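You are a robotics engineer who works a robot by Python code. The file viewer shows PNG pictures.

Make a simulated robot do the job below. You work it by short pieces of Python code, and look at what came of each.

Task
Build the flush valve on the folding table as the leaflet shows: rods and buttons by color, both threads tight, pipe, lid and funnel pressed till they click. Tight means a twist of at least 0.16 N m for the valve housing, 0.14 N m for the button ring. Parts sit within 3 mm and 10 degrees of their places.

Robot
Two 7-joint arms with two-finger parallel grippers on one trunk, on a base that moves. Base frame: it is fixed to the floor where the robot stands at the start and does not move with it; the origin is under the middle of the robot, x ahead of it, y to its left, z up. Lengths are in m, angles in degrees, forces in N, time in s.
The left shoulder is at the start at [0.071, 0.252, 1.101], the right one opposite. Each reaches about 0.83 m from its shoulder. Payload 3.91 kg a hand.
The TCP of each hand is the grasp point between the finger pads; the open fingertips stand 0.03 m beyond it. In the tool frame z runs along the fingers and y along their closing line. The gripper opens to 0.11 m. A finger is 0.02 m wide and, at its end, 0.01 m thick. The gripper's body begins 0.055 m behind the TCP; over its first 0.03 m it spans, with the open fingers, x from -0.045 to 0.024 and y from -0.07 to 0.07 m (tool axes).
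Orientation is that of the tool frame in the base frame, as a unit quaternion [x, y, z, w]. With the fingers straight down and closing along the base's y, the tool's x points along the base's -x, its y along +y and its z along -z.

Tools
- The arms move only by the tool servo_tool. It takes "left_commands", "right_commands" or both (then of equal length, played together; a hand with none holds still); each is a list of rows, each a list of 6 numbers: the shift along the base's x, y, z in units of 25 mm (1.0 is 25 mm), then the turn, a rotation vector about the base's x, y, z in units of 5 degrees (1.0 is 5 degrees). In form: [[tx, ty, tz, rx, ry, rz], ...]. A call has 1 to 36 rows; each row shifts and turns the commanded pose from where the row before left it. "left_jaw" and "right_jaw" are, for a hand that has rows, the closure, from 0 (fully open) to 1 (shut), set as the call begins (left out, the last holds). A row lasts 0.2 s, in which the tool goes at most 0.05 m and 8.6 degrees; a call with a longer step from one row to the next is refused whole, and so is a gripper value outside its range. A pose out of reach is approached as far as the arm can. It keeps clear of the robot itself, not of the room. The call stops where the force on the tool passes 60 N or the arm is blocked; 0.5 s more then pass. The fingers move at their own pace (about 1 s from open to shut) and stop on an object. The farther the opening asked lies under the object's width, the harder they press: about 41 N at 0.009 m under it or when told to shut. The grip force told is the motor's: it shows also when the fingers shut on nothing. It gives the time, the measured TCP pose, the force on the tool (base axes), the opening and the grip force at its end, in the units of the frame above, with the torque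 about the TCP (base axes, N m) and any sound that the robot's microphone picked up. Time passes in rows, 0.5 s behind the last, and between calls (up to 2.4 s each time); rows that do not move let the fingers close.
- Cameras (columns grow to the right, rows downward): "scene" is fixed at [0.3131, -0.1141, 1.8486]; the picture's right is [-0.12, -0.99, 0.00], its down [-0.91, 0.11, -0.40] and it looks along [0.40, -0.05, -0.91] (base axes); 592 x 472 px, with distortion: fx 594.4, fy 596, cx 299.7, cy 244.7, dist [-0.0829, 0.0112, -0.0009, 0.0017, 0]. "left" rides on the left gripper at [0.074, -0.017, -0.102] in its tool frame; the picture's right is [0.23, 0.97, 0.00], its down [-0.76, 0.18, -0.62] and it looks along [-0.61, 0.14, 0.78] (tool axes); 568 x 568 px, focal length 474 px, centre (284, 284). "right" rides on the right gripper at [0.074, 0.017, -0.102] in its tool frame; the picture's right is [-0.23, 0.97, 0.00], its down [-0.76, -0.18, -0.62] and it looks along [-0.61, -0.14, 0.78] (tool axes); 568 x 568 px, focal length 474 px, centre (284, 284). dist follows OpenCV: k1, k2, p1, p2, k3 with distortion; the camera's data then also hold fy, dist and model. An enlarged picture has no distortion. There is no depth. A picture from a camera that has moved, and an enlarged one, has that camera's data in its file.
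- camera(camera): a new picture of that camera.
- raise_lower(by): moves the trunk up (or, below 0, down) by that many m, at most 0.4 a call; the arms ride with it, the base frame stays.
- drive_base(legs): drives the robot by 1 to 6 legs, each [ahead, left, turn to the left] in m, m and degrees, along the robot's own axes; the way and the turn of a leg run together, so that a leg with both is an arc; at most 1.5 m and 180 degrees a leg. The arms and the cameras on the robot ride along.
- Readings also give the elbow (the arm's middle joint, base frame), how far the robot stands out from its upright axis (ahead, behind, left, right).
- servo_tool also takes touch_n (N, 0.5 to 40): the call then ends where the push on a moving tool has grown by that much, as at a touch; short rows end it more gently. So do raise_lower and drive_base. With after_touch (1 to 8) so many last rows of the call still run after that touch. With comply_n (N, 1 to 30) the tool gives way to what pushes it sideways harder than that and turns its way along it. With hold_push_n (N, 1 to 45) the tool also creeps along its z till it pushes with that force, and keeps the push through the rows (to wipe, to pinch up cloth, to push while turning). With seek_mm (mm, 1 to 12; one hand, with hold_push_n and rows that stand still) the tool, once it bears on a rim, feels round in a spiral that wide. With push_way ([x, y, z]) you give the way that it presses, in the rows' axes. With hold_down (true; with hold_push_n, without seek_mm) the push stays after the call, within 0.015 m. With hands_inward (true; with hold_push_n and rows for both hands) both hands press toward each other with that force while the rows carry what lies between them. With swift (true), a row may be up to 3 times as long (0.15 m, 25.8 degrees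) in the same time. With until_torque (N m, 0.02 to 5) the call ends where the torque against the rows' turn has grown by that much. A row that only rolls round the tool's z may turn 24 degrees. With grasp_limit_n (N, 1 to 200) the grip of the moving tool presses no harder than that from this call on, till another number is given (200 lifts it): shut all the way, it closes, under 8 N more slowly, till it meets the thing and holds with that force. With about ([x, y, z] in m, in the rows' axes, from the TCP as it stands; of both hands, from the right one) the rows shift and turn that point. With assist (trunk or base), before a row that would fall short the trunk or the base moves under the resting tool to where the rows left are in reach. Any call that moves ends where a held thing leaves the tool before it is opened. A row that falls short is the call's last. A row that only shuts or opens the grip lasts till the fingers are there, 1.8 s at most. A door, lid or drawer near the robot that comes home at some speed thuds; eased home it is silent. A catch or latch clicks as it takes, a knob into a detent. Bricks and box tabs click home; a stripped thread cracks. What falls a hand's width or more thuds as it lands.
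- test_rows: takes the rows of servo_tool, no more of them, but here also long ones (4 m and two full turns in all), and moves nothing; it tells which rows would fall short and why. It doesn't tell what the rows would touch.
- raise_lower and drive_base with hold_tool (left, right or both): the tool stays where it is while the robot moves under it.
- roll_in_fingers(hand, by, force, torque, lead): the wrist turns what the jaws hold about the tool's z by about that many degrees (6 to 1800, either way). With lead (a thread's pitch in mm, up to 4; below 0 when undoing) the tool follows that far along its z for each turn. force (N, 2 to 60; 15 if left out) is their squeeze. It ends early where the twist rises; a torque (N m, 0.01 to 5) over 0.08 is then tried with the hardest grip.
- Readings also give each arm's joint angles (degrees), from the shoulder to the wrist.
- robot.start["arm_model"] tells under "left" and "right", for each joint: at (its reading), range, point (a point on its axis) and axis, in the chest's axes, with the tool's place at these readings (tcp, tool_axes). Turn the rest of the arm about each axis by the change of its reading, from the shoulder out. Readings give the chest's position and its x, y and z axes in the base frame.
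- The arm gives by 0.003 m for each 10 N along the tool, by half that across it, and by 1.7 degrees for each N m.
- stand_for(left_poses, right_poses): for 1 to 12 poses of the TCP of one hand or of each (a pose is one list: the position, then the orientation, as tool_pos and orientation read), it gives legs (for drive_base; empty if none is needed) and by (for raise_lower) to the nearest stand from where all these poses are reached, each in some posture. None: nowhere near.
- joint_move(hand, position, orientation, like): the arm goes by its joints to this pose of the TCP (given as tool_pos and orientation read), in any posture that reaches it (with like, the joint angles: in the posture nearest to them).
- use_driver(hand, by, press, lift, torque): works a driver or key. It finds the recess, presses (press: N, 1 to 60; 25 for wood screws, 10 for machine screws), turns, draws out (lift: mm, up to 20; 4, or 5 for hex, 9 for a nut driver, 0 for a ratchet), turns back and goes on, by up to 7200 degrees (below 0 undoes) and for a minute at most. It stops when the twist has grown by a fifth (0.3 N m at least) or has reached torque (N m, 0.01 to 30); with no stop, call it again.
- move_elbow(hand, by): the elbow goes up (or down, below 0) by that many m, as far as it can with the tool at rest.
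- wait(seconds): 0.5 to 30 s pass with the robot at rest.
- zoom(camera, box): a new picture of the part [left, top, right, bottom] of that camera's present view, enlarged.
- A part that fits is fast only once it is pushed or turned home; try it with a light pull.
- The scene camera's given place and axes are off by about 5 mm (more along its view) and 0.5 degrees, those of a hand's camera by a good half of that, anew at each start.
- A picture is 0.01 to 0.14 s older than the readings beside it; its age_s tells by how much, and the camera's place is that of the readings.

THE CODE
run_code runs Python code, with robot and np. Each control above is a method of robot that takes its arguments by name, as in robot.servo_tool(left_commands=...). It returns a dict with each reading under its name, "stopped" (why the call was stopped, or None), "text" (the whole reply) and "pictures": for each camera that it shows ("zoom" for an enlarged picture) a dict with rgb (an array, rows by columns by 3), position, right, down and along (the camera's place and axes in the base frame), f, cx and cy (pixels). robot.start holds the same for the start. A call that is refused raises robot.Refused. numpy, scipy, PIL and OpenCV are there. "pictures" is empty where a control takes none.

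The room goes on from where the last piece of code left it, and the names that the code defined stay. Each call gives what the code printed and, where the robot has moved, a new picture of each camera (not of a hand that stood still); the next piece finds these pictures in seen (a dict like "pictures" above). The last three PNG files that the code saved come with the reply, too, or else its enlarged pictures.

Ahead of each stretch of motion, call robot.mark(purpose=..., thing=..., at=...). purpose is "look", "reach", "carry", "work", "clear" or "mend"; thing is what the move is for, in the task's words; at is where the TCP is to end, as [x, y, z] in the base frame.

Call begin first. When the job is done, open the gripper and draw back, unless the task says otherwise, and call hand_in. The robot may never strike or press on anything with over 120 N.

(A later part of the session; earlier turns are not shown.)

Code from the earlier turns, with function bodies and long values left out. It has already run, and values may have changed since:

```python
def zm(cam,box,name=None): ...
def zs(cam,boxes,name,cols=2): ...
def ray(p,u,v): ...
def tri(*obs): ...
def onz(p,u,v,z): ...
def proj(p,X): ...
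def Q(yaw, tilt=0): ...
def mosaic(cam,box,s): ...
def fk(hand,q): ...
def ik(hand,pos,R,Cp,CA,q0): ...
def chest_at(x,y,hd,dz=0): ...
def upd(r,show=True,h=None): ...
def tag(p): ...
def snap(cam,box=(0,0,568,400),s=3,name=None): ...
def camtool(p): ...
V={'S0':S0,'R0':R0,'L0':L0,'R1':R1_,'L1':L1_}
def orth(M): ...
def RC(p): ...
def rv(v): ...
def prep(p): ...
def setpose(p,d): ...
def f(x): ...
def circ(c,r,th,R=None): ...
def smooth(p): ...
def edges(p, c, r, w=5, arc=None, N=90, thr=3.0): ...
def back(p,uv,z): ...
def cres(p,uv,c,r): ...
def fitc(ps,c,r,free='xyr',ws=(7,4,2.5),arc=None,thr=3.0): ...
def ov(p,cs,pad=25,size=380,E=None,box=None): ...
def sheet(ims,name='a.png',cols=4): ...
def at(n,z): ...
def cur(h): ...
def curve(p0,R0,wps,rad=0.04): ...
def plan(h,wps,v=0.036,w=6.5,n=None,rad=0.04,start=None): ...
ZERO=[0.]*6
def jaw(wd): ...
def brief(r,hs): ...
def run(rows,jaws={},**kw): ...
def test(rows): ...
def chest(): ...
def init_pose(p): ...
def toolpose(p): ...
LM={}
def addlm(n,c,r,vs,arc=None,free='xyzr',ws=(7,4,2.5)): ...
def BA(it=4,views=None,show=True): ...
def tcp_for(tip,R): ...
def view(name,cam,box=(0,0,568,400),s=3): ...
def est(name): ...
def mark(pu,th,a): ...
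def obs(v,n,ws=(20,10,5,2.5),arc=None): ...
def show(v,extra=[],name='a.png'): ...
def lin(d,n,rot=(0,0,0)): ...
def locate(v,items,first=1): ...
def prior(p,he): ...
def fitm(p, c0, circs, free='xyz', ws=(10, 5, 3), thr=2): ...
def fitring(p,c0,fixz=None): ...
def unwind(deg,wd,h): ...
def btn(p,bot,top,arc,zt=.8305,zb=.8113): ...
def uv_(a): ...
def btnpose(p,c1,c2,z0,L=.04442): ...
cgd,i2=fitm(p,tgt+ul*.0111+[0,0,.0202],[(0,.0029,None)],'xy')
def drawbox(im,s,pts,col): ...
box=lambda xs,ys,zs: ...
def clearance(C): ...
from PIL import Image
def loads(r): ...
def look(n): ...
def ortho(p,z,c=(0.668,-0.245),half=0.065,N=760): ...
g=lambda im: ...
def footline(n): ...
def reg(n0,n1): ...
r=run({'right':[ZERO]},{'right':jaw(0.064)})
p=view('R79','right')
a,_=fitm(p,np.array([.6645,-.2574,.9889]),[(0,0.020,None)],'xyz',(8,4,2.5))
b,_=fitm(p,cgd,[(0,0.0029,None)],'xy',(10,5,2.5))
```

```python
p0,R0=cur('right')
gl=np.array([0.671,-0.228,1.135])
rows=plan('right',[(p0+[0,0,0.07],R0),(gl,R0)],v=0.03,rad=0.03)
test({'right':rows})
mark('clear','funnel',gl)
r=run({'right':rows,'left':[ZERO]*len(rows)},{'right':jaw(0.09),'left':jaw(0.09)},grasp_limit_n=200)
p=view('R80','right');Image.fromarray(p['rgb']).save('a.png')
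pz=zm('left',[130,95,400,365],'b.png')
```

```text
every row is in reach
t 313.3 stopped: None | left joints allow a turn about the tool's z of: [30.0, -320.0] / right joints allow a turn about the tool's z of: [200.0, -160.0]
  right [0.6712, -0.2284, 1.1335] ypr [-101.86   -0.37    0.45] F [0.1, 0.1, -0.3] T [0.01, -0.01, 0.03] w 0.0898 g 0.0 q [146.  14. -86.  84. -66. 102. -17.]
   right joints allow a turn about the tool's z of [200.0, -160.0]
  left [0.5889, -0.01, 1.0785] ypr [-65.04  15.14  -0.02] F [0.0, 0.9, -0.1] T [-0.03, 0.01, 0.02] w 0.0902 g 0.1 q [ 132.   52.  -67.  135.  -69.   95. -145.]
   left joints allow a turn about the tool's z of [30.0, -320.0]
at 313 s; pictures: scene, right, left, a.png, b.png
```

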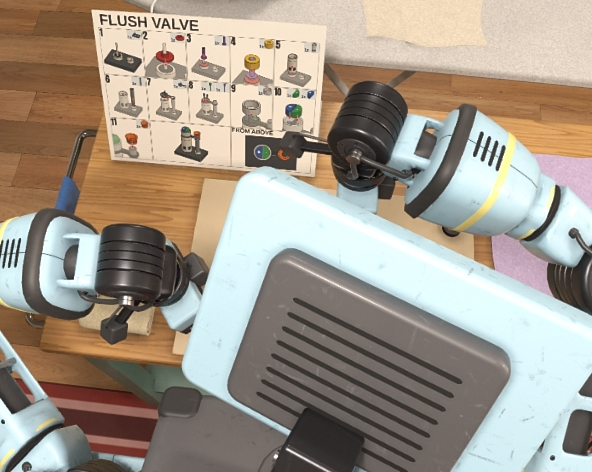

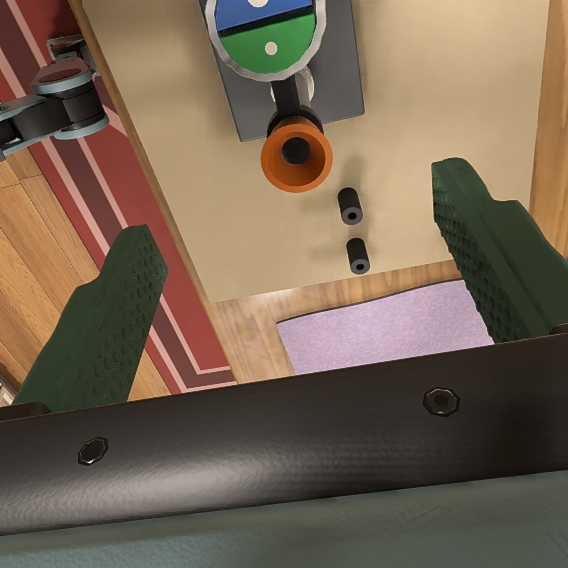

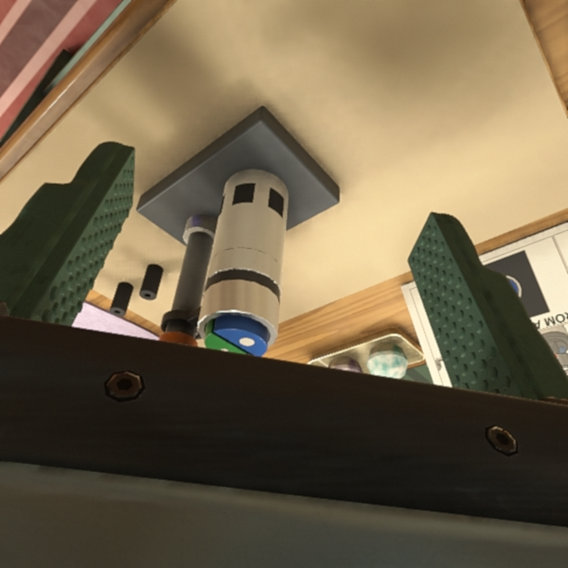

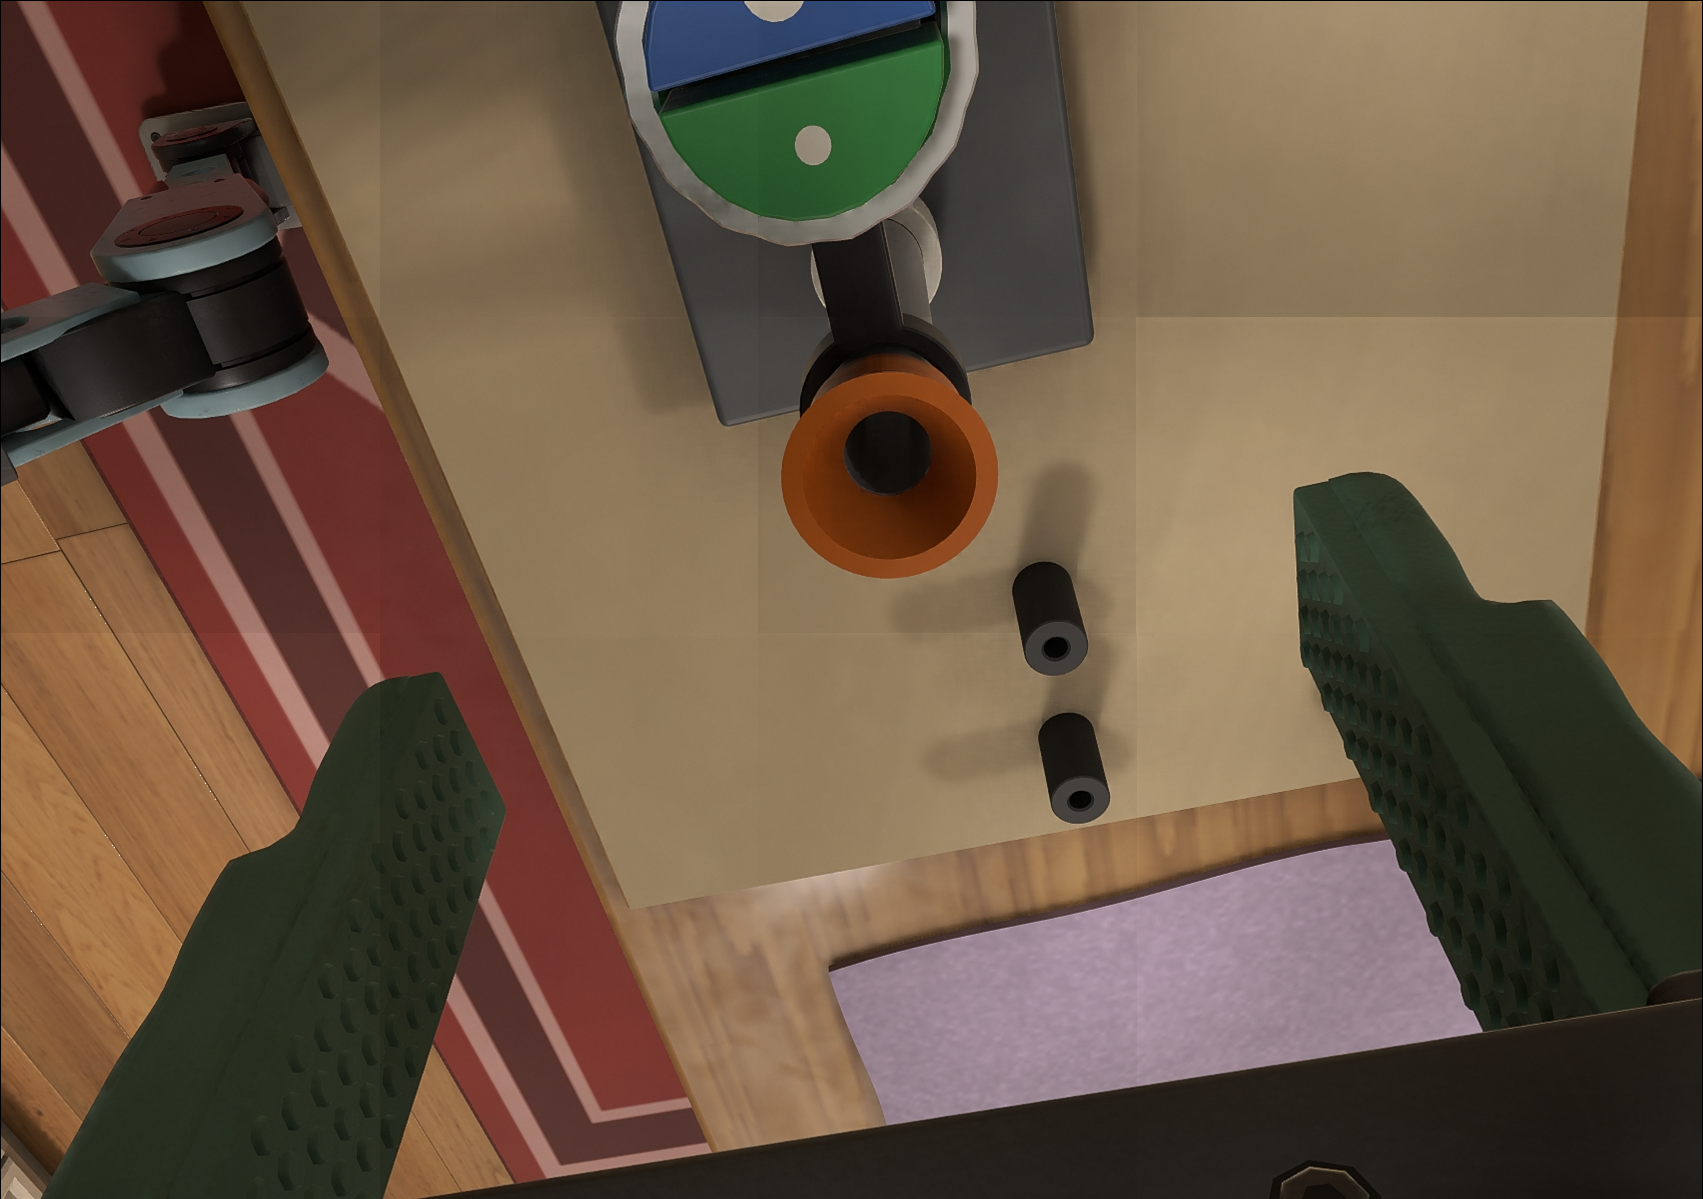

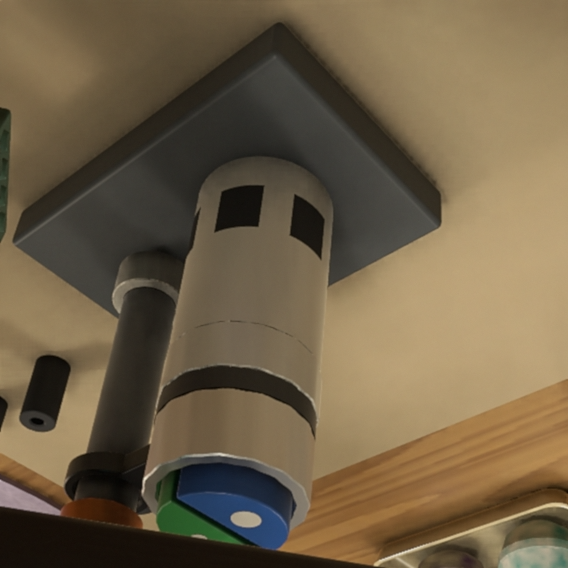

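```python
p=V['R80'];locate('R80',['bh','gh',('sock',(-110,-50))],2)
a,i1=fitm(p,np.array([.6645,-.2574,.9889]),[(0,0.020,None)],'xyz',(8,4,2.5))
b,i2=fitm(p,cgd,[(0,0.0029,None)],'xy',(8,4,2.5))
c,i3=fitm(p,np.array([0.6815,-0.1778,0.9939]),[(0,0.00505,(120,240))],'xy',(6,4,2.5))
print('funnel off axis mm',((a[:2]-LM['sock'][:2])*1000).round(2),'green moved',((b-cgd)*1000).round(2),'blue moved',((c-[0.6815,-0.1778,0.9939])*1000).round(2),'foot',footline('R80'))
z1=zm('left',[175,200,235,260]);z2=zm('left',[150,245,290,365])
Image.fromarray(g(z1['rgb'])).save('a.png');Image.fromarray(g(z2['rgb'])).save('b.png')
zm('right',[195,0,345,200],'c.png');
```

```text
worst [(4.9, ('prior', 'R80')), (0.1, ('R80', 'sock')), (0.0, ('R80', 'bh')), (0.0, ('R80', 'gh'))]
R80 tcp-reading mm [-0.03 -0.81  0.56] [-1.2  0.5 -0.1  0.2  0.5 -0.5  0.8 -0.6 -0. ]
fit [ 664.31 -257.55  989.28] in tool [-29.76  -1.96 144.65] res 0.001
fit [ 676.9  -200.07  993.9 ] in tool [ 29.11  -1.43 140.27] res 0.037
fit [ 681.29 -177.86  993.9 ] in tool [ 51.75  -1.7  140.37] res 0.006
funnel off axis mm [-0.21 -0.12] green moved [-0.29 -0.34  0.  ] blue moved [-0.21 -0.06  0.  ] foot [0.045 0.1   0.125 0.087]
at 313 s; pictures: a.png, b.png, c.png
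```

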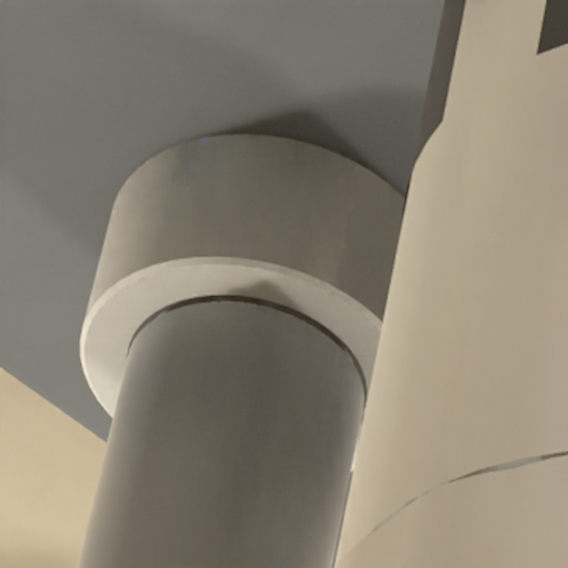

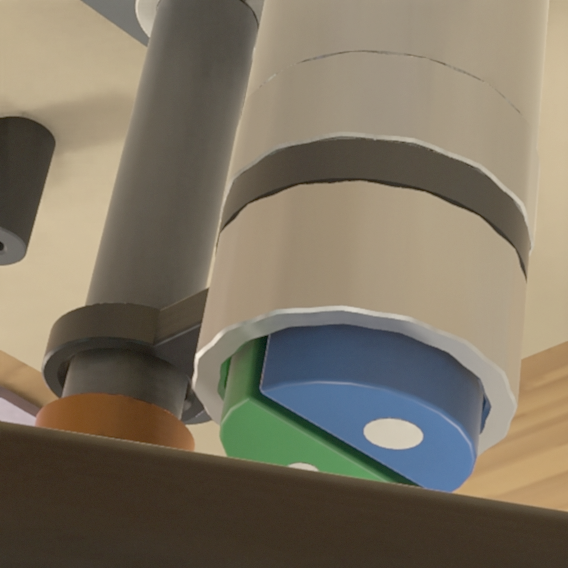

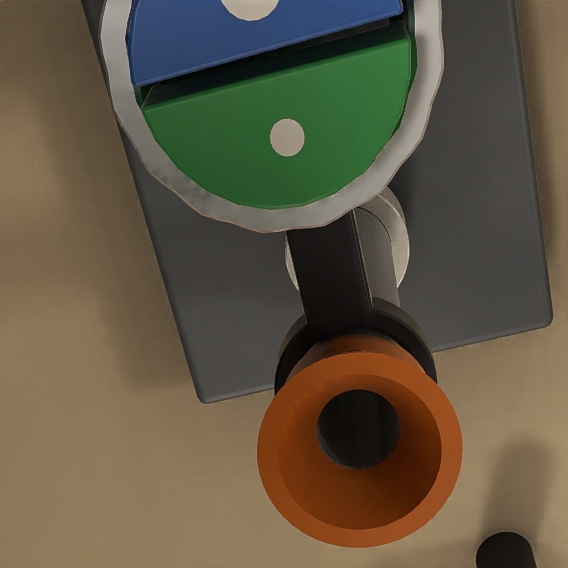

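Request:
hand_in()

```text
Handed in.
```

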